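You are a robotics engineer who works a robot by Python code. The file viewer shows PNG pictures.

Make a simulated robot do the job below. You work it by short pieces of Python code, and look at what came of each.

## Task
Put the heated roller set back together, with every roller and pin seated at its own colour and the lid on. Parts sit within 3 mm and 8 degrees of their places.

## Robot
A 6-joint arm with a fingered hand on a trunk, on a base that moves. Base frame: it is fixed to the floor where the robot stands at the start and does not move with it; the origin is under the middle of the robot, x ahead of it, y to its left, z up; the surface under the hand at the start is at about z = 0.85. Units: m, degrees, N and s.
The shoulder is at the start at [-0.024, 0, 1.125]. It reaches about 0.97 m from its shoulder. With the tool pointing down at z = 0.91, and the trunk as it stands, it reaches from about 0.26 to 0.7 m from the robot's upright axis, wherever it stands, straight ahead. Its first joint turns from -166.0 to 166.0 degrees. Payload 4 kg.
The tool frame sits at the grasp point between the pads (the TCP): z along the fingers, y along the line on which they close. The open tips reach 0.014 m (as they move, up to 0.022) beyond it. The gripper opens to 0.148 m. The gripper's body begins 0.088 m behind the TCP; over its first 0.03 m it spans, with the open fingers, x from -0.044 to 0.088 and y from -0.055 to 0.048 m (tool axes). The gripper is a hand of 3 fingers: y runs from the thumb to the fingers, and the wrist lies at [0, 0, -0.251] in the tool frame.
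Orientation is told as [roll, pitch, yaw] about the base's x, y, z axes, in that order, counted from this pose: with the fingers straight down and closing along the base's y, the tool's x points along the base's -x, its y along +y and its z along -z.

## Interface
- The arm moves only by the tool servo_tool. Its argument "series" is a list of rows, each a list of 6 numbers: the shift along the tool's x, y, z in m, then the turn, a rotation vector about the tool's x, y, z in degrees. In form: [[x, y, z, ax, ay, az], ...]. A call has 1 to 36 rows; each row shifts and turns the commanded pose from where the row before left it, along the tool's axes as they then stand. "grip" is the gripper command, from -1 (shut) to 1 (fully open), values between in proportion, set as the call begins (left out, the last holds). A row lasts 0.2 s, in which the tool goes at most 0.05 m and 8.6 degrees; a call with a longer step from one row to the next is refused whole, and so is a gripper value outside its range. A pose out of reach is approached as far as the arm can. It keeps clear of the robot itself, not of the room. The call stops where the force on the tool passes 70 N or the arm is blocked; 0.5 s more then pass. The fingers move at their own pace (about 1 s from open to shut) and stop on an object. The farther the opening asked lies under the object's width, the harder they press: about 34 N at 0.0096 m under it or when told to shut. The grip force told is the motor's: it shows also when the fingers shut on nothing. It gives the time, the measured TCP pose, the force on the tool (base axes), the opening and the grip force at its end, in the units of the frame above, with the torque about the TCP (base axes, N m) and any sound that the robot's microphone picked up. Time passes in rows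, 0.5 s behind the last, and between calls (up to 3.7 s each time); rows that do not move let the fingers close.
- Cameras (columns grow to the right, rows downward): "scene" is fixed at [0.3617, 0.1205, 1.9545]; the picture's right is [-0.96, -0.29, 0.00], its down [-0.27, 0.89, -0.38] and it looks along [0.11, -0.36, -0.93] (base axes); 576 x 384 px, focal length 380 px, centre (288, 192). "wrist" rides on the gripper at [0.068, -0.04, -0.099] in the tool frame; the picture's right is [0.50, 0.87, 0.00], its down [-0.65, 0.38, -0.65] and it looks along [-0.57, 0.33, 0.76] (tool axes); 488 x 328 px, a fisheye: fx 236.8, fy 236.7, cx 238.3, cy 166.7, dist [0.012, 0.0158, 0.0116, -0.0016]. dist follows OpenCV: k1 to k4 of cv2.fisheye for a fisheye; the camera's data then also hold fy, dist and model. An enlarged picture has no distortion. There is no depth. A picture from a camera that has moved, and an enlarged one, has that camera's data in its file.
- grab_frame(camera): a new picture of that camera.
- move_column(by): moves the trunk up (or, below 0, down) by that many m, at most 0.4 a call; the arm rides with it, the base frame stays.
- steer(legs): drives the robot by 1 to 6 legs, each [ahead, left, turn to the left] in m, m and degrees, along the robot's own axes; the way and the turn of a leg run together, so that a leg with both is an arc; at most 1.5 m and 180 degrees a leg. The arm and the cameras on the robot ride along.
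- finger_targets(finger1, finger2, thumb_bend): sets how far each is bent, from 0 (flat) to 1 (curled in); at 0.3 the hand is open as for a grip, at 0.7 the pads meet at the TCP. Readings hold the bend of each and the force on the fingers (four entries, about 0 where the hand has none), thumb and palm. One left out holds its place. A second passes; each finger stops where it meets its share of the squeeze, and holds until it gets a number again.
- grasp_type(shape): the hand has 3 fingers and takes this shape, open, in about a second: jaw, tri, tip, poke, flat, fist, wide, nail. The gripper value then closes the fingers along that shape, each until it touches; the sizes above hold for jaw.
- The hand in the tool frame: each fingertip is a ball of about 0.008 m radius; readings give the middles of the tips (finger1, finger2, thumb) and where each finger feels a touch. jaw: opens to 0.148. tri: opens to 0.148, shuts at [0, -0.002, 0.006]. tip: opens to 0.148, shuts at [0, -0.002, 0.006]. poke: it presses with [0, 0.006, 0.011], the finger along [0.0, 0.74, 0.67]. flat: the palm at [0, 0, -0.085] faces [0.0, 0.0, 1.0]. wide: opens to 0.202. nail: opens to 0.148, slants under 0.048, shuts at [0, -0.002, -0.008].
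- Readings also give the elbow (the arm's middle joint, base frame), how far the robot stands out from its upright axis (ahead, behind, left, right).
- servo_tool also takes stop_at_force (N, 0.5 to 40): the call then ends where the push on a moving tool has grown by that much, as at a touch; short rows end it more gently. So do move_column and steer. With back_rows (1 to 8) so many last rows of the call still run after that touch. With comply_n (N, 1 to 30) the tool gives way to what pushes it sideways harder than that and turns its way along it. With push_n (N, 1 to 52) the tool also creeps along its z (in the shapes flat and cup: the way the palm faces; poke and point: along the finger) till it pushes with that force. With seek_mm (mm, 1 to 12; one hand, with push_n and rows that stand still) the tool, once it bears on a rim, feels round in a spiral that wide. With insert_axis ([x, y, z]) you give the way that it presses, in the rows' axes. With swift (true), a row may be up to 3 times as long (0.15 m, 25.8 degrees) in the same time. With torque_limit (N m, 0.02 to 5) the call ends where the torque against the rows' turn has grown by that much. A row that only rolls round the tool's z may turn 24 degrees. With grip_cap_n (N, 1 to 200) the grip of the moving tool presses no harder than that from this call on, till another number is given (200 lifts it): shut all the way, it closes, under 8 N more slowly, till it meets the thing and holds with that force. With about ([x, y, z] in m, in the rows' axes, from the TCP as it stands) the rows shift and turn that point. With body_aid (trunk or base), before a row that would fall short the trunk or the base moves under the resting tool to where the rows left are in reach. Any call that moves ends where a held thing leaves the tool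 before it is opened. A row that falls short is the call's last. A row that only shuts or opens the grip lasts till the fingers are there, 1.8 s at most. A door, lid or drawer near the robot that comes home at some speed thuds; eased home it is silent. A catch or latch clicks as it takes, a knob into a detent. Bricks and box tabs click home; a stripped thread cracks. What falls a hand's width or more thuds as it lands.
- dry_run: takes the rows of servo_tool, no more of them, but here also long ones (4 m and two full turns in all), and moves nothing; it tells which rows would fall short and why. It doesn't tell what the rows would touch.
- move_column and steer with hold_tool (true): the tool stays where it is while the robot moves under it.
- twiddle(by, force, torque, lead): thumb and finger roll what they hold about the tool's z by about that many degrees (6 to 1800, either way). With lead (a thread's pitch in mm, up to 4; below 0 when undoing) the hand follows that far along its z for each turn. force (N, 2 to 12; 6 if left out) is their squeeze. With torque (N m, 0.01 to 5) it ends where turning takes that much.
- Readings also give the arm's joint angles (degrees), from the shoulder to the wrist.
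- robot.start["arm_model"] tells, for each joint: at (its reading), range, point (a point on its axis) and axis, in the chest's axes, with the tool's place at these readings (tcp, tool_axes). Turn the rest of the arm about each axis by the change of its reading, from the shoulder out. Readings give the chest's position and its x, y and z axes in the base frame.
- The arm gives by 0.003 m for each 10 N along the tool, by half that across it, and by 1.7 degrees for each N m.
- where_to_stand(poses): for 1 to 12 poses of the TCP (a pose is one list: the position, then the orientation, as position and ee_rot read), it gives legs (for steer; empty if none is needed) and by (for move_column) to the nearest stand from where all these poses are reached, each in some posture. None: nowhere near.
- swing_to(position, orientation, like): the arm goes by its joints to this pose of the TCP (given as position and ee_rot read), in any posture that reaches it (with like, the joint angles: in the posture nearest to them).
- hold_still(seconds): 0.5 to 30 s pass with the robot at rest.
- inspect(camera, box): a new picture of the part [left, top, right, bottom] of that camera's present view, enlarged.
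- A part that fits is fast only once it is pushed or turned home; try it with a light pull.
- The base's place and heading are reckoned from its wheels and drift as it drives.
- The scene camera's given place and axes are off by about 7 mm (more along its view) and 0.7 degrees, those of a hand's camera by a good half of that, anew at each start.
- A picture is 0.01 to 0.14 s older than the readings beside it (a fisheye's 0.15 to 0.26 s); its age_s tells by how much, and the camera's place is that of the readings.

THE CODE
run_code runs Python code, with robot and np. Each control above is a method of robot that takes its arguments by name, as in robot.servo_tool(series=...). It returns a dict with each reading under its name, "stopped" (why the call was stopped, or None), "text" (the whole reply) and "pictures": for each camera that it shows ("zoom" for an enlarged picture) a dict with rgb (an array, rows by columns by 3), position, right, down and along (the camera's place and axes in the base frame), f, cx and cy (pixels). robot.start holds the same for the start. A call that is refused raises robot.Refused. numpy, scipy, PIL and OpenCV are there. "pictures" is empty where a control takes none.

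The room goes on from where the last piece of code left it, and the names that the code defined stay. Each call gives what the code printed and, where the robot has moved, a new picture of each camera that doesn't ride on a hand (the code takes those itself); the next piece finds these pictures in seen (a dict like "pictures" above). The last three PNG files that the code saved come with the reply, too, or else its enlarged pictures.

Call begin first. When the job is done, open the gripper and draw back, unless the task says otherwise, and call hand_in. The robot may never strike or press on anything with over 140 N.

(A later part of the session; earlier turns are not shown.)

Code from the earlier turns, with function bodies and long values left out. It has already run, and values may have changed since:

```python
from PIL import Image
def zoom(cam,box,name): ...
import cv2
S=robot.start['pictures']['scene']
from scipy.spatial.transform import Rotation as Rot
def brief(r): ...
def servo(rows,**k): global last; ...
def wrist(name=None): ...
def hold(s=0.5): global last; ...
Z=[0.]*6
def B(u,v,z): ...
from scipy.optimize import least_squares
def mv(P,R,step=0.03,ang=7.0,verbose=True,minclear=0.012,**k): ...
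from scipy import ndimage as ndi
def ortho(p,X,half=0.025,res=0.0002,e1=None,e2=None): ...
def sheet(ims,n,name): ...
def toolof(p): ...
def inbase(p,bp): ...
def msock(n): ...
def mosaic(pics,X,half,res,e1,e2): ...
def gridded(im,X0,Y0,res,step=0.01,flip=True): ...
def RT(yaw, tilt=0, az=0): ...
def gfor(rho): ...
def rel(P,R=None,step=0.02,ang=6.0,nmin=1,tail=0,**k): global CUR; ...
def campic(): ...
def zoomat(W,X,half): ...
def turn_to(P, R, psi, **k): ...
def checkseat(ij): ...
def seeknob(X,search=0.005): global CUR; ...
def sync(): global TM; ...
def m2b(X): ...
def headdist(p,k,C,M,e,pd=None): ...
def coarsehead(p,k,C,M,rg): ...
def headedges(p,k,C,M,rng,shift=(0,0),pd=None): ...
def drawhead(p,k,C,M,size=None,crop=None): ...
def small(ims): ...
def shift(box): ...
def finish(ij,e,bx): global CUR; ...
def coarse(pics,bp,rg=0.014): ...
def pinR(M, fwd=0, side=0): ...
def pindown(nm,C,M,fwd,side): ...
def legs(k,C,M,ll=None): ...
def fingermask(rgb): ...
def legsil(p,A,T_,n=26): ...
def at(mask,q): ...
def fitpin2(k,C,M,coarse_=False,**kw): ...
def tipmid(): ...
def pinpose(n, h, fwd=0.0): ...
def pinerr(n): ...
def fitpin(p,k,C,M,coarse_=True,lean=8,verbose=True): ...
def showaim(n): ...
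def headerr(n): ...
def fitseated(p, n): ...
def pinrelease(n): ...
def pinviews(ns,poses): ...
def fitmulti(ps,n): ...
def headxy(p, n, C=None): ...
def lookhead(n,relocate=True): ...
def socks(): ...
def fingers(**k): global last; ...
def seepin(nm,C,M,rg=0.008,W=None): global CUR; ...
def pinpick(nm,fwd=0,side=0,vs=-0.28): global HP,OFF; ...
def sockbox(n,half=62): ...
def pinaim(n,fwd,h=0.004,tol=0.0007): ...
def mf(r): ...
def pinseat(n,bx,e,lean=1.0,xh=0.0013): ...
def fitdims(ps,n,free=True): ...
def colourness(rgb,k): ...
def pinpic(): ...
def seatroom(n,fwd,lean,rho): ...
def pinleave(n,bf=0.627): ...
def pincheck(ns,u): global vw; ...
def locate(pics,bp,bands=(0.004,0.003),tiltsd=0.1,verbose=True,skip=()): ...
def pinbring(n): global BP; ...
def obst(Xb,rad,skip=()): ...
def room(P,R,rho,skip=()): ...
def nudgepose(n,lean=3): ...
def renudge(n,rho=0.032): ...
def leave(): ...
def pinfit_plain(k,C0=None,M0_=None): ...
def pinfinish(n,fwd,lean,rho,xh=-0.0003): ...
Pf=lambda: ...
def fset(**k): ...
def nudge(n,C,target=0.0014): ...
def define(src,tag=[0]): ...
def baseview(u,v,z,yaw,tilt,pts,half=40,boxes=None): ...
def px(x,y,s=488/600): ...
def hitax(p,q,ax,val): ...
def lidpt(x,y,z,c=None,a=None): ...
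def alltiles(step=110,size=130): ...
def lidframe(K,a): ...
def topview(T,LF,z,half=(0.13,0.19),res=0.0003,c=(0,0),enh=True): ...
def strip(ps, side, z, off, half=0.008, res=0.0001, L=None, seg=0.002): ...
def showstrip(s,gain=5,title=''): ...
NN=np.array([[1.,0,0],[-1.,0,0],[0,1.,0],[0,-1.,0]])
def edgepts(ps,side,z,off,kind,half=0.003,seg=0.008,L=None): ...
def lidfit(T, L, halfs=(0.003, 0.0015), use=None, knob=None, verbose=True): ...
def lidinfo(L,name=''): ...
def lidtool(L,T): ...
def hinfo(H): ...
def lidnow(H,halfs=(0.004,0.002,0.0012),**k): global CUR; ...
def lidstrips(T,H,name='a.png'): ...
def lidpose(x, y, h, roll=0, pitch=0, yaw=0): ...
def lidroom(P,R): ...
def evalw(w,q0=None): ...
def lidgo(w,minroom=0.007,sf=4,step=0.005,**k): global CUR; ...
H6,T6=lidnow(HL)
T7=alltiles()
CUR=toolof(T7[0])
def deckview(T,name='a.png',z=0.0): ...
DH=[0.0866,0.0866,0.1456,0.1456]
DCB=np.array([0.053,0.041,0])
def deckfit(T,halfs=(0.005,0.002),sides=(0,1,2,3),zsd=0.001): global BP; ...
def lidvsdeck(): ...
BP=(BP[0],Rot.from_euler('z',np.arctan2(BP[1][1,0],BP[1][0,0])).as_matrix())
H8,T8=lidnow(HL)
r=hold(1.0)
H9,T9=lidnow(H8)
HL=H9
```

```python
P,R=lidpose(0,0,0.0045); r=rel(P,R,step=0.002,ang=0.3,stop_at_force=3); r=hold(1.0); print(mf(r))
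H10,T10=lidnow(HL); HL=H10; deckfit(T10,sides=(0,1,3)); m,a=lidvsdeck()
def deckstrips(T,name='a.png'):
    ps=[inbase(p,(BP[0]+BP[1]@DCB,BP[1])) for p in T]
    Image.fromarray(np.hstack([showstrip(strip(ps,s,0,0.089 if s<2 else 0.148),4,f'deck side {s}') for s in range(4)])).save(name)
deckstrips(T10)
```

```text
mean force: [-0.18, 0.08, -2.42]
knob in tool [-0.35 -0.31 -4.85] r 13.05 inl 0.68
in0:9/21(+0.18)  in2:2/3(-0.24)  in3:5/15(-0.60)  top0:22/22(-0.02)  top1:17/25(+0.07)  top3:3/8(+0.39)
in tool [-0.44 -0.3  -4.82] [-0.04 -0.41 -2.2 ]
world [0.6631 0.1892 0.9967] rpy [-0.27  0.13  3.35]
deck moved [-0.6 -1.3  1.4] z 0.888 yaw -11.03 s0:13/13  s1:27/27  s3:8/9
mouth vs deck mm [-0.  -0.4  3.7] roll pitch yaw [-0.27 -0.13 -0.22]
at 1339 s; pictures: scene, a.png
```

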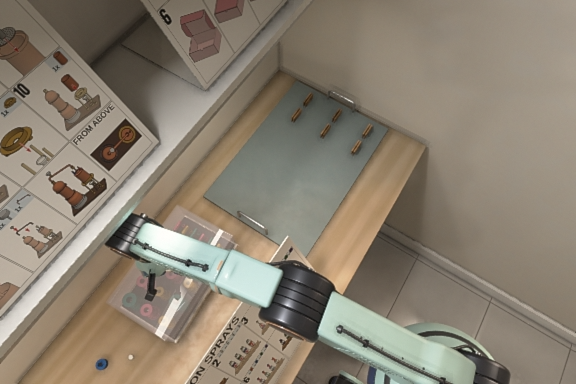

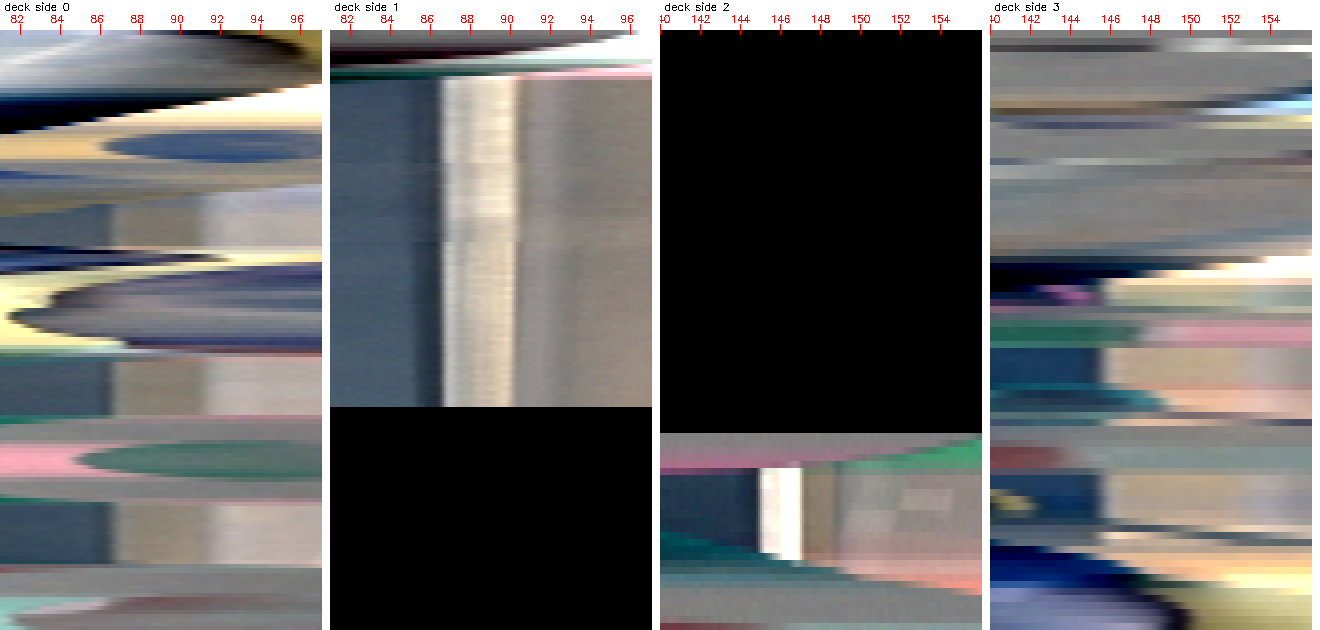

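```python
r=rel(CUR[0]+BP[1]@np.array([0,0.0001,-0.010]),step=0.001,stop_at_force=2.0); st=r['stopped']; r=hold(1.0); print(mf(r),r.get('sound'))
H11,T11=lidnow(HL); deckfit(T11,sides=(0,1,3)); HL=H11; m,a=lidvsdeck()
if not st:
    r=rel(CUR[0]+BP[1]@np.array([0,0,-0.007]),step=0.0007,stop_at_force=2.5); print(r['text']); r=hold(1.0); print(mf(r))
    H11,T11=lidnow(HL); deckfit(T11,sides=(0,1,3)); HL=H11; m,a=lidvsdeck()
deckstrips(T11)
```

```text
mean force: [-0.03, -0.03, -2.75] None
knob in tool [-0.36 -0.27 -4.82] r 13.07 inl 0.7
in0:8/24(+0.08)  in2:6/7(+0.11)  in3:1/9(+0.99)  top0:23/23(-0.04)  top1:21/25(-0.01)  top3:1/9(+0.69)
in tool [-0.57 -1.28 -4.43] [ 0.   -1.02 -2.32]
world [0.6619 0.1889 0.9873] rpy [-0.24 -0.44  3.14]
deck moved [-0.4  0.1 -0.5] z 0.8875 yaw -11.12 s0:15/17  s1:26/27  s3:8/9
mouth vs deck mm [ 0.3 -0.6 -5.2] roll pitch yaw [-0.24  0.44 -0.34]
STOPPED stopped in row 10: the force on the tool changed by as much as was asked; the commanded pose now lies on the row's line, as far along as the tool got
time_s: 1345.3
position: [0.6904, 0.0169, 0.9785]
ee_rot: [-0.5, -0.2, -99.0]
wrist_force: [-1.3, -0.1, -1.2]
torque: [0.02, -0.02, -0.04]
finger_gap: 0.0262
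grip_force: 19.9
shape: jaw
bend: [0.64, 0.64, 0.63]
finger forces: [18.8, 13.6, 0.1, 0.1, 20.1, 0.0]
fingertips: [[0.0172, 0.0092, 0.0054], [-0.0173, 0.0088, 0.004], [-0.0001, -0.0195, 0.0047]]
touch: [[0.013, 0.0065, 0.0053], [-0.0124, 0.0062, 0.005], [0.0008, -0.0163, 0.0048]]
joint angles: [-10.3, 58.1, 0.0, 47.5, -1.0, 71.0, 4.3]
elbow: [0.3531, 0.0457, 1.3095]
joints allow a turn about the tool's z of: [160.0, -170.0]
trunk travel left (down, up): [-0.315, 0.002]
robot x, y, heading: [0.0135, 0.0752, -15.3]
stands out: [0.718, 0.26, 0.36, 0.26]
chest position: [-0.0204, 0.087, 1.1693]
chest axes: [[0.9619, -0.264, -0.0708], [0.2647, 0.9643, 0.0], [0.0682, -0.0187, 0.9975]]
stops so far: 1
stopped in row 10: the force on the tool changed by as much as was asked; the commanded pose now lies on the row's line, as far along as the tool got
mean force: [-0.07, 0.17, -2.23]
knob in tool [-0.58 -0.31 -4.45] r 13.14 inl 0.74
in0:4/19(-0.37)  in2:3/6(-0.00)  in3:2/9(-0.38)  top0:22/23(+0.02)  top1:16/25(-0.01)  top3:1/9(+0.47)
in tool [-0.11 -0.53 -5.02] [ 0.36 -0.53 -2.2 ]
world [0.6627 0.191  0.9834] rpy [ 0.18 -0.05  3.4 ]
deck moved [ 0.8  1.5 -0.1] z 0.8874 yaw -10.98 s0:15/16  s1:26/26  s3:8/11
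mouth vs deck mm [-0.3  0.7 -9. ] roll pitch yaw [ 0.18  0.05 -0.22]
at 1346 s; pictures: scene, a.png
```

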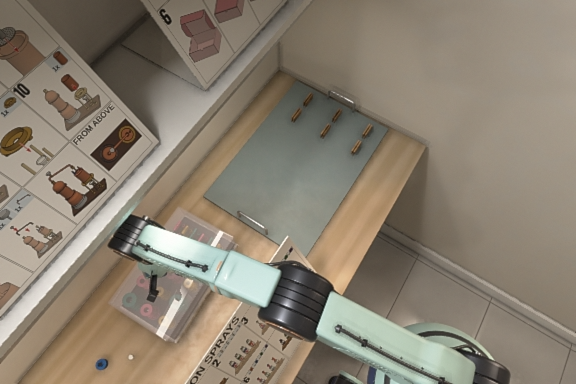

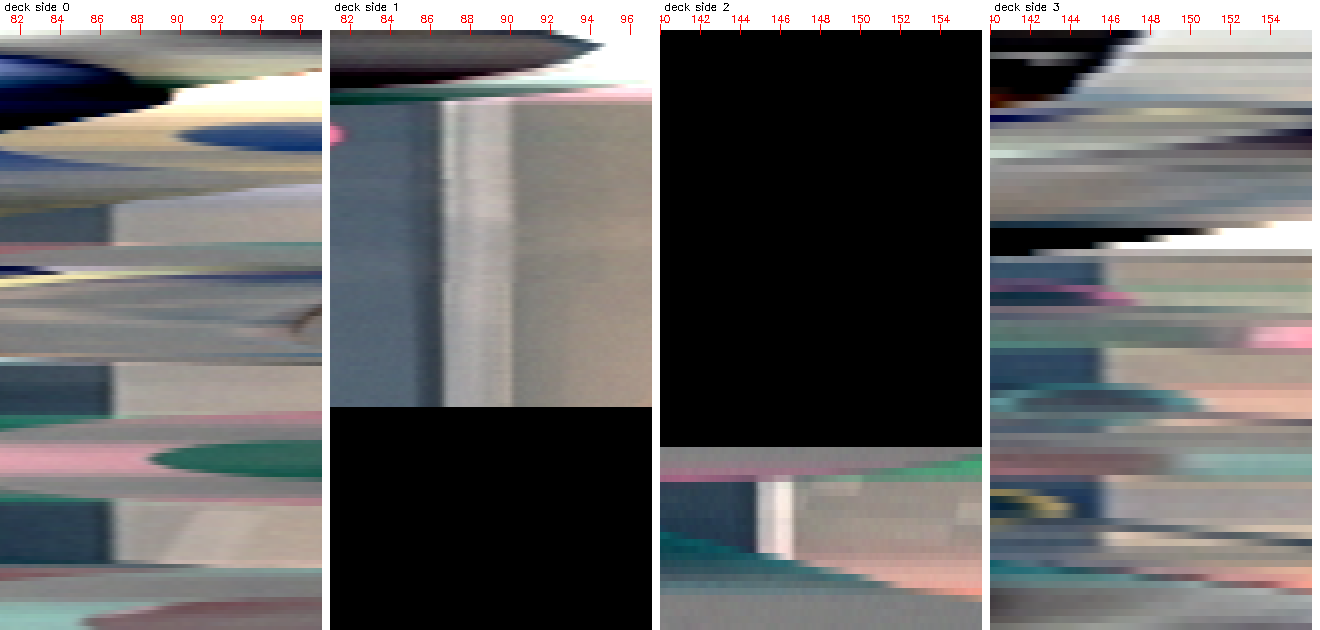

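```python
for it in range(5):
    r=rel(CUR[0]+[0,0,-0.0012],step=0.0004,stop_at_force=12); r=hold(1.0); print(r['position'],mf(r),r['finger forces'],[k for k in r if 'sound' in k or 'heard' in k])
    if r['mean force'][2]>8: break
H12,T12=lidnow(HL,use=[('in',2),('top',0),('top',1),('top',3)]); deckfit(T12,sides=(0,1,3)); HL=H12; m,a=lidvsdeck()
```

```text
[0.6904, 0.0168, 0.9784] mean force: [-0.27, -0.2, -0.32] [18.7, 13.6, 0.1, 0.0, 20.1, 0.1] []
[0.6903, 0.0168, 0.9782] mean force: [0.01, -0.1, 4.14] [19.2, 14.2, 0.0, 0.0, 20.3, 0.0] []
[0.6904, 0.0167, 0.9782] mean force: [-0.49, 1.76, 3.94] [19.4, 13.6, 0.0, 0.0, 20.9, 0.0] []
[0.6898, 0.0175, 0.9786] mean force: [-2.09, -0.7, 7.79] [18.9, 14.5, 0.1, 0.1, 22.1, 0.1] []
[0.6896, 0.0175, 0.9785] mean force: [-0.1, -0.1, 9.79] [19.8, 15.0, 0.0, 0.0, 21.1, 0.0] []
knob in tool [-0.69 -0.01 -5.02] r 13.18 inl 0.71
in2:4/7(+0.08)  top0:22/24(-0.01)  top1:18/25(-0.05)  top3:0/7(+0.62)
in tool [ 0.02 -0.37 -5.96] [ 0.28 -0.25 -2.16]
world [0.6628 0.1905 0.9844] rpy [0.09 0.08 3.41]
deck moved [-0.2 -0.8  0.9] z 0.8882 yaw -10.97 s0:15/16  s1:25/26  s3:8/11
mouth vs deck mm [-0.3  0.9 -8.8] roll pitch yaw [ 0.09 -0.08 -0.22]
at 1357 s; pictures: scene, 2477_zoom.png, 2478_zoom.png, 2480_zoom.png
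```

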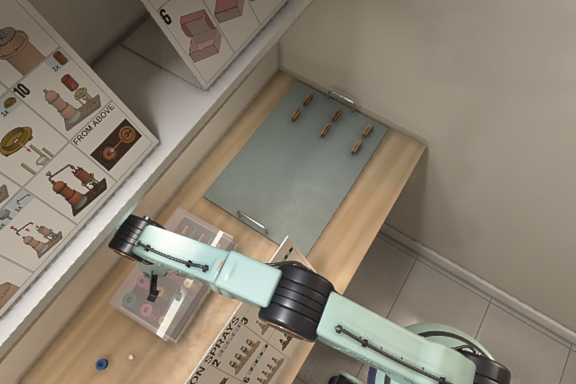

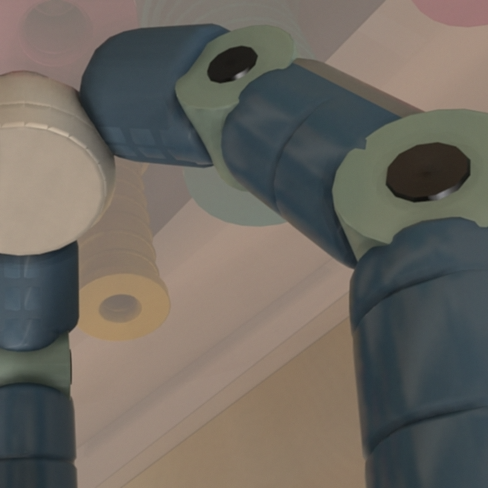

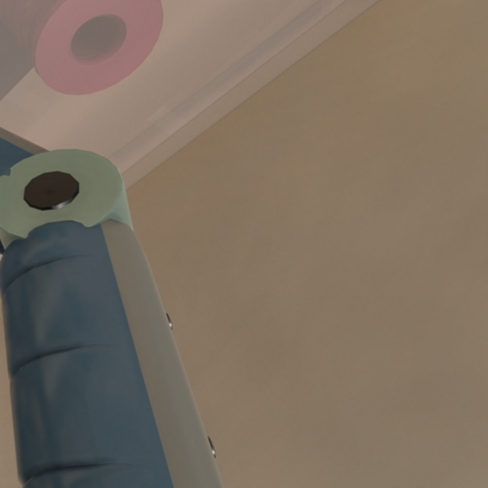

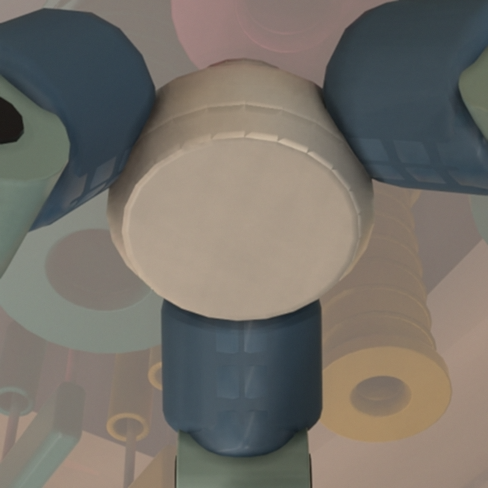

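```python
for it in range(5):
    r=rel(CUR[0]+[0,0,0.001],step=0.0005); r=hold(0.6); print(r['position'],mf(r))
    if r['mean force'][2]<2.0: break
r=servo([Z]*5,grip=gfor(0.033)); print(r['fingertips'],r['finger forces'])
r=rel(CUR[0]+[0,0,0.04],step=0.005); r=hold(); print(r['position'],mf(r))
T13=alltiles(); CUR=toolof(T13[0]); deckfit(T13,sides=(0,1,3))
Lw=(BP[0]+BP[1]@(DCB+[0,0,0.096]),BP[1]); C,f,p=seeknob(Lw[0],0.003)
L13=lidfit(T13,Lw,halfs=(0.003,0.002,0.0012),use=[('top',0),('top',1),('top',3)],knob=C)
print('knob vs deck centre',(((L13[0]-BP[0])@BP[1]-DCB)*1000).round(1),Rot.from_matrix(BP[1].T@L13[1]).as_euler('xyz',degrees=True).round(2))
wrist('b.png'); deckview(T13)
```

```text
[0.6893, 0.0175, 0.9785] mean force: [0.68, 0.31, 7.87]
[0.6893, 0.0175, 0.9785] mean force: [0.41, -0.24, 8.01]
[0.6894, 0.0174, 0.9788] mean force: [-0.57, 1.74, 3.68]
[0.6894, 0.0174, 0.9789] mean force: [0.06, 0.55, 2.45]
[0.6898, 0.0174, 0.979] mean force: [0.01, 0.04, 0.28]
[[0.0289, 0.0162, 0.0062], [-0.0284, 0.0154, 0.0068], [0.0001, -0.0324, 0.0068]] [0.1, 0.0, 0.1, 0.0, 0.1, 0.0]
[0.6905, 0.018, 1.0168] mean force: [0.08, 0.13, 0.03]
deck moved [ 0.5  1.  -1. ] z 0.8873 yaw -10.95 s0:17/17  s1:28/28  s3:8/8
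knob off [-0.5  0.5  0. ] r 13.03 inl 0.59 z by size 0.9846
top0:25/30(+0.00)  top1:17/25(-0.01)  top3:18/18(+0.01)
knob vs deck centre [ 0.3  0.4 95.7] [-0.01 -0.04 -0.26]
at 1370 s; pictures: scene, b.png, a.png
```

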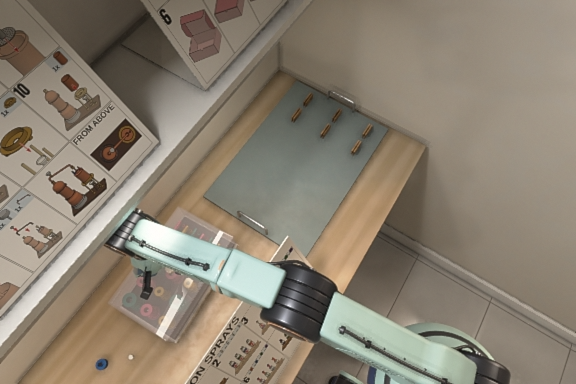

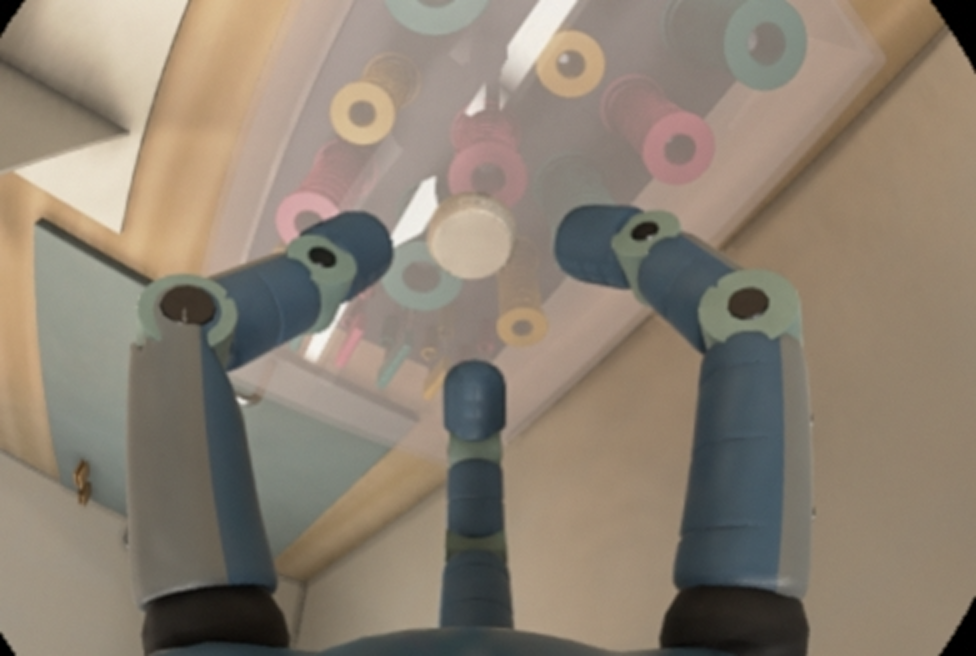

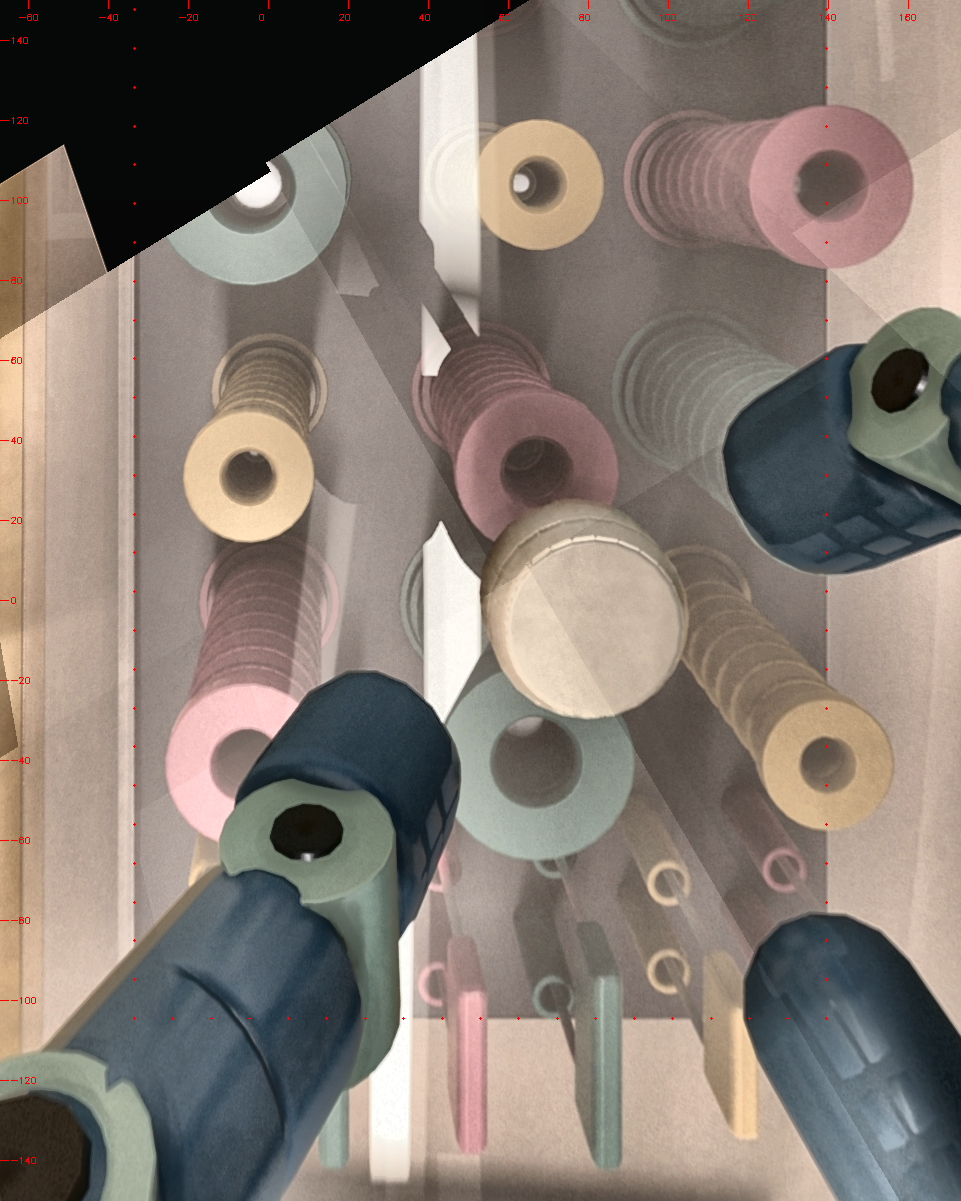

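```python
sync(); servo([Z],grip=1.0)
mv(m2b(B(0.67,0.04,1.015)),RT(-120,0)); hold()
T14=alltiles(); CUR=toolof(T14[0]); deckfit(T14,sides=(0,1,3))
W=campic(); ims=[]
for n in range(6):
    p=inbase(zoomat(W,BP[0]+BP[1]@(msock(n)+[0,0,0.034]),30),BP)
    im,ok=ortho(p,msock(n)*[1,1,0]+[0,0,0.056],(0.012,0.028),0.0001,np.array([1.,0,0]),np.array([0,-1.,0]))
    im=np.clip((im.astype(float)-im.mean((0,1)))*3+128,0,255).astype(np.uint8)
    for x in (-3,0,3): cv2.line(im,(120+x*10,0),(120+x*10,560),(255,0,0) if x==0 else (0,0,255),1)
    ims.append(im)
Image.fromarray(np.hstack(ims)).save('a.png'); print(p['position'])
turn_to(m2b(B(0.67,-0.06,1.0)),RT(-40,0),-40); mv(m2b(B(0.68,-0.09,0.985)),RT(45,0)); hold(); W=campic()
ps=[zoomat(W,BP[0]+BP[1]@np.array(X),30) for X in [(-0.03,-0.105,-0.005),(0.135,-0.105,-0.005)]]+[zoomat(W,BP[0]+BP[1]@np.array([0.053,-0.05,0.03]),85)]
sheet([cv2.resize(p['rgb'],(600,600),interpolation=cv2.INTER_CUBIC) for p in ps],3,'b.png')
```

```text
deck moved [-1.1 -1.   0.7] z 0.8879 yaw -10.98 s0:12/17  s1:19/19  s3:27/27
[ 0.0443 -0.0107  0.2275]
at 1379 s; pictures: scene, a.png, b.png
```

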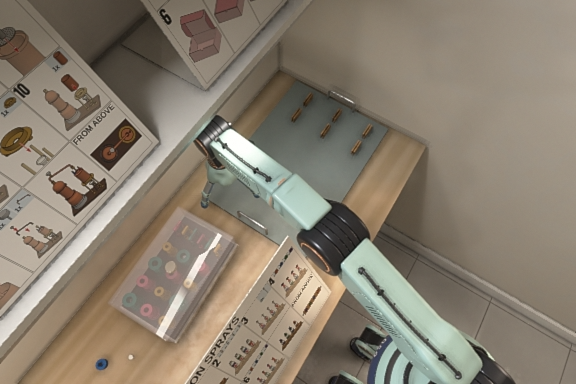

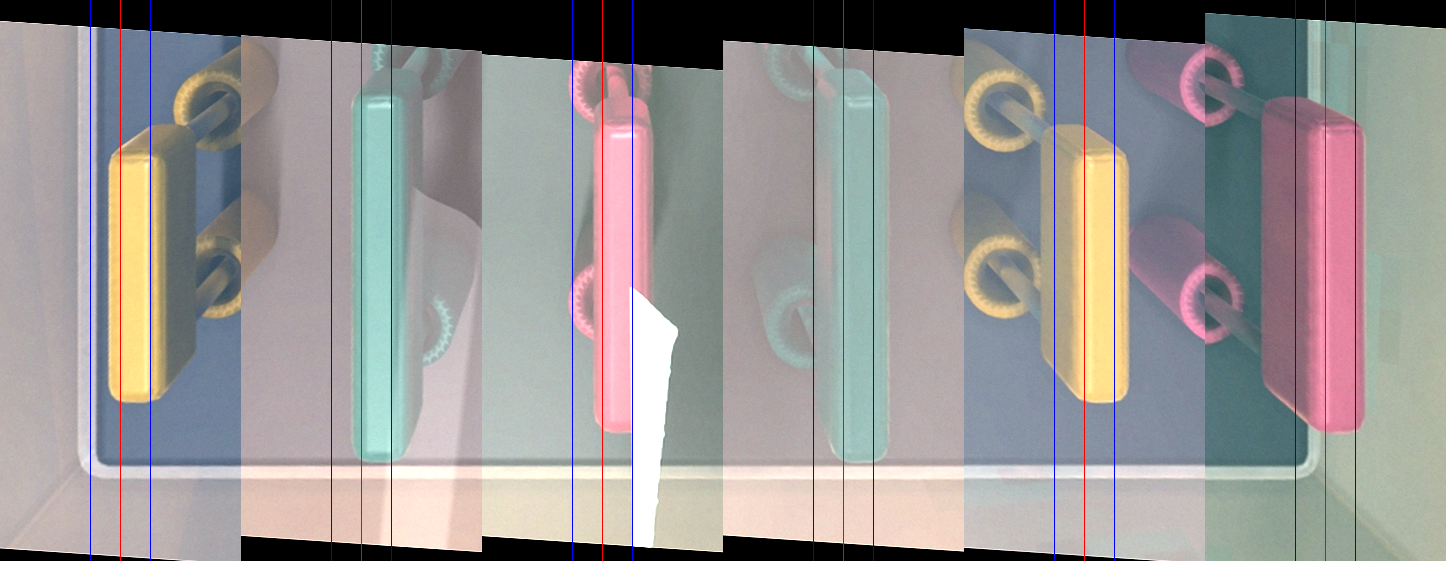

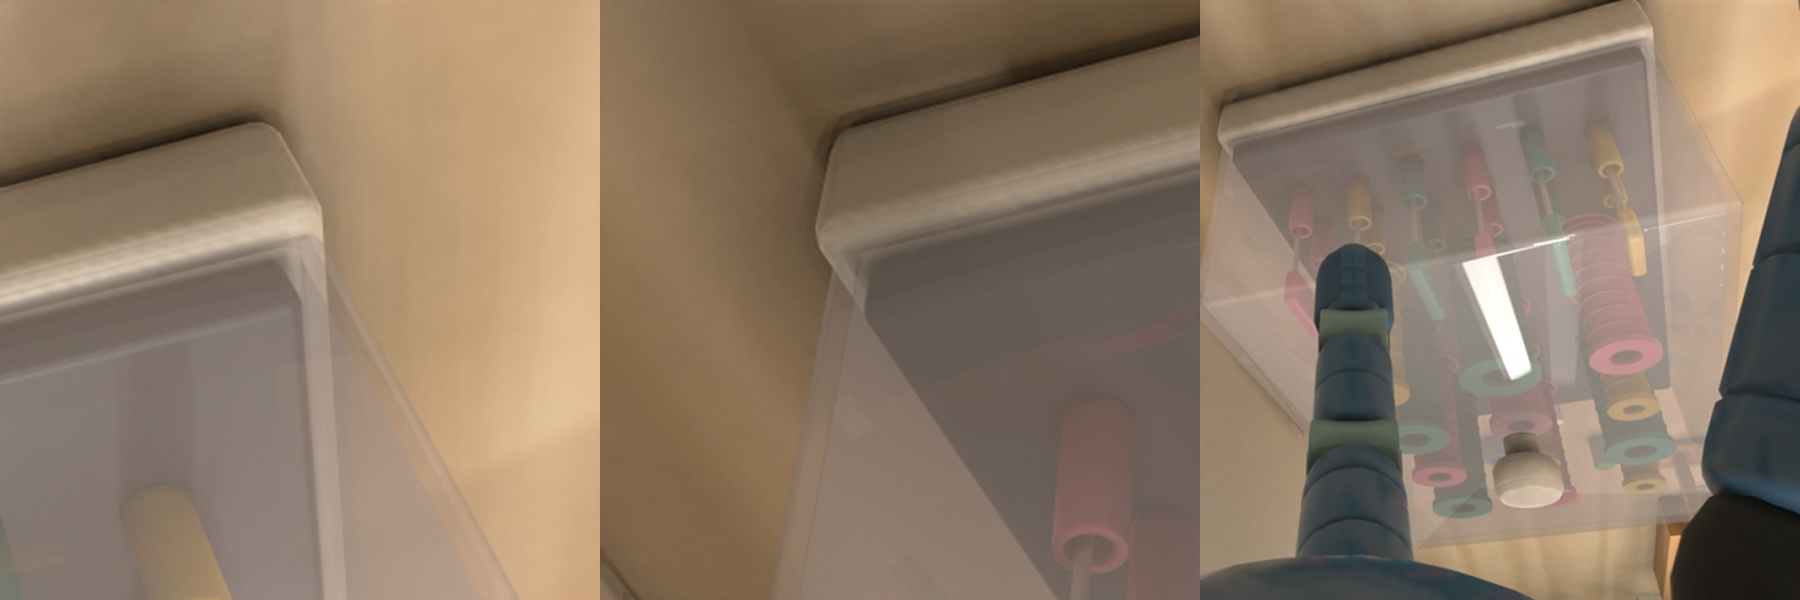

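```python
mv(m2b(B(0.60,-0.17,1.03)),RT(0,0)); mv(m2b(B(0.42,-0.22,1.10)),RT(-20,0)); r=hold(1.0); print(brief(r))
N=robot.grab_frame(camera='scene')['pictures']['scene']
S0=S['rgb'] if 'rgb' in S else S['scene']['rgb']
Image.fromarray(np.hstack([cv2.resize(i,None,fx=1.5,fy=1.5,interpolation=cv2.INTER_CUBIC) for i in (S0,N['rgb'])])).save('a.png')
zoom('scene',[60,195,300,384],'b.png')
```

```text
{'stopped': None, 'position': [0.3494, -0.3041, 1.1014], 'ee_rot': [-0.2, 0.3, -34.8], 'wrist_force': [-0.9, -0.2, -0.1], 'finger_gap': 0.1473, 'grip_force': 0.0, 'joint angles': [33.8, 22.1, 0.0, 94.2, 2.3, 60.6, -105.4]}
at 1384 s; pictures: scene, a.png, b.png
```

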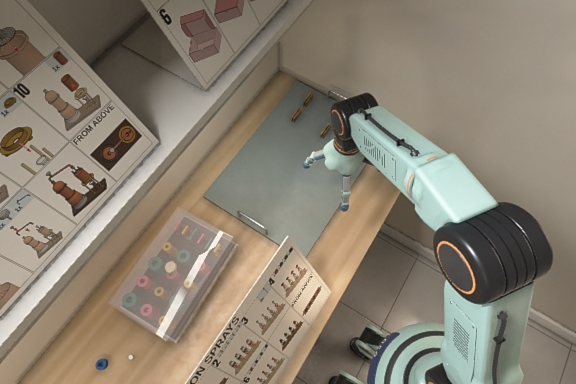

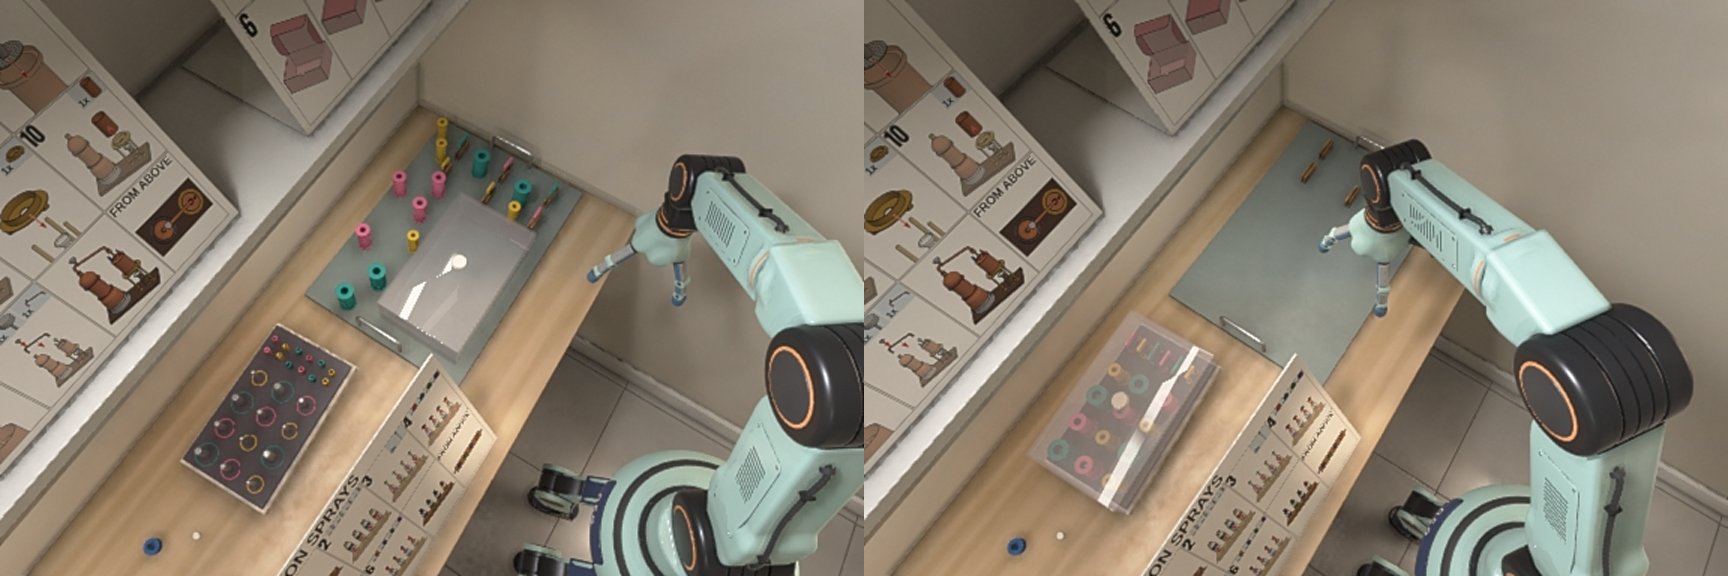

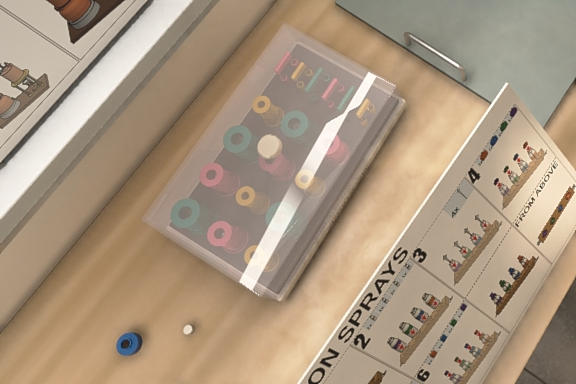

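Request:
hand_in()

```text
Handed in.
```

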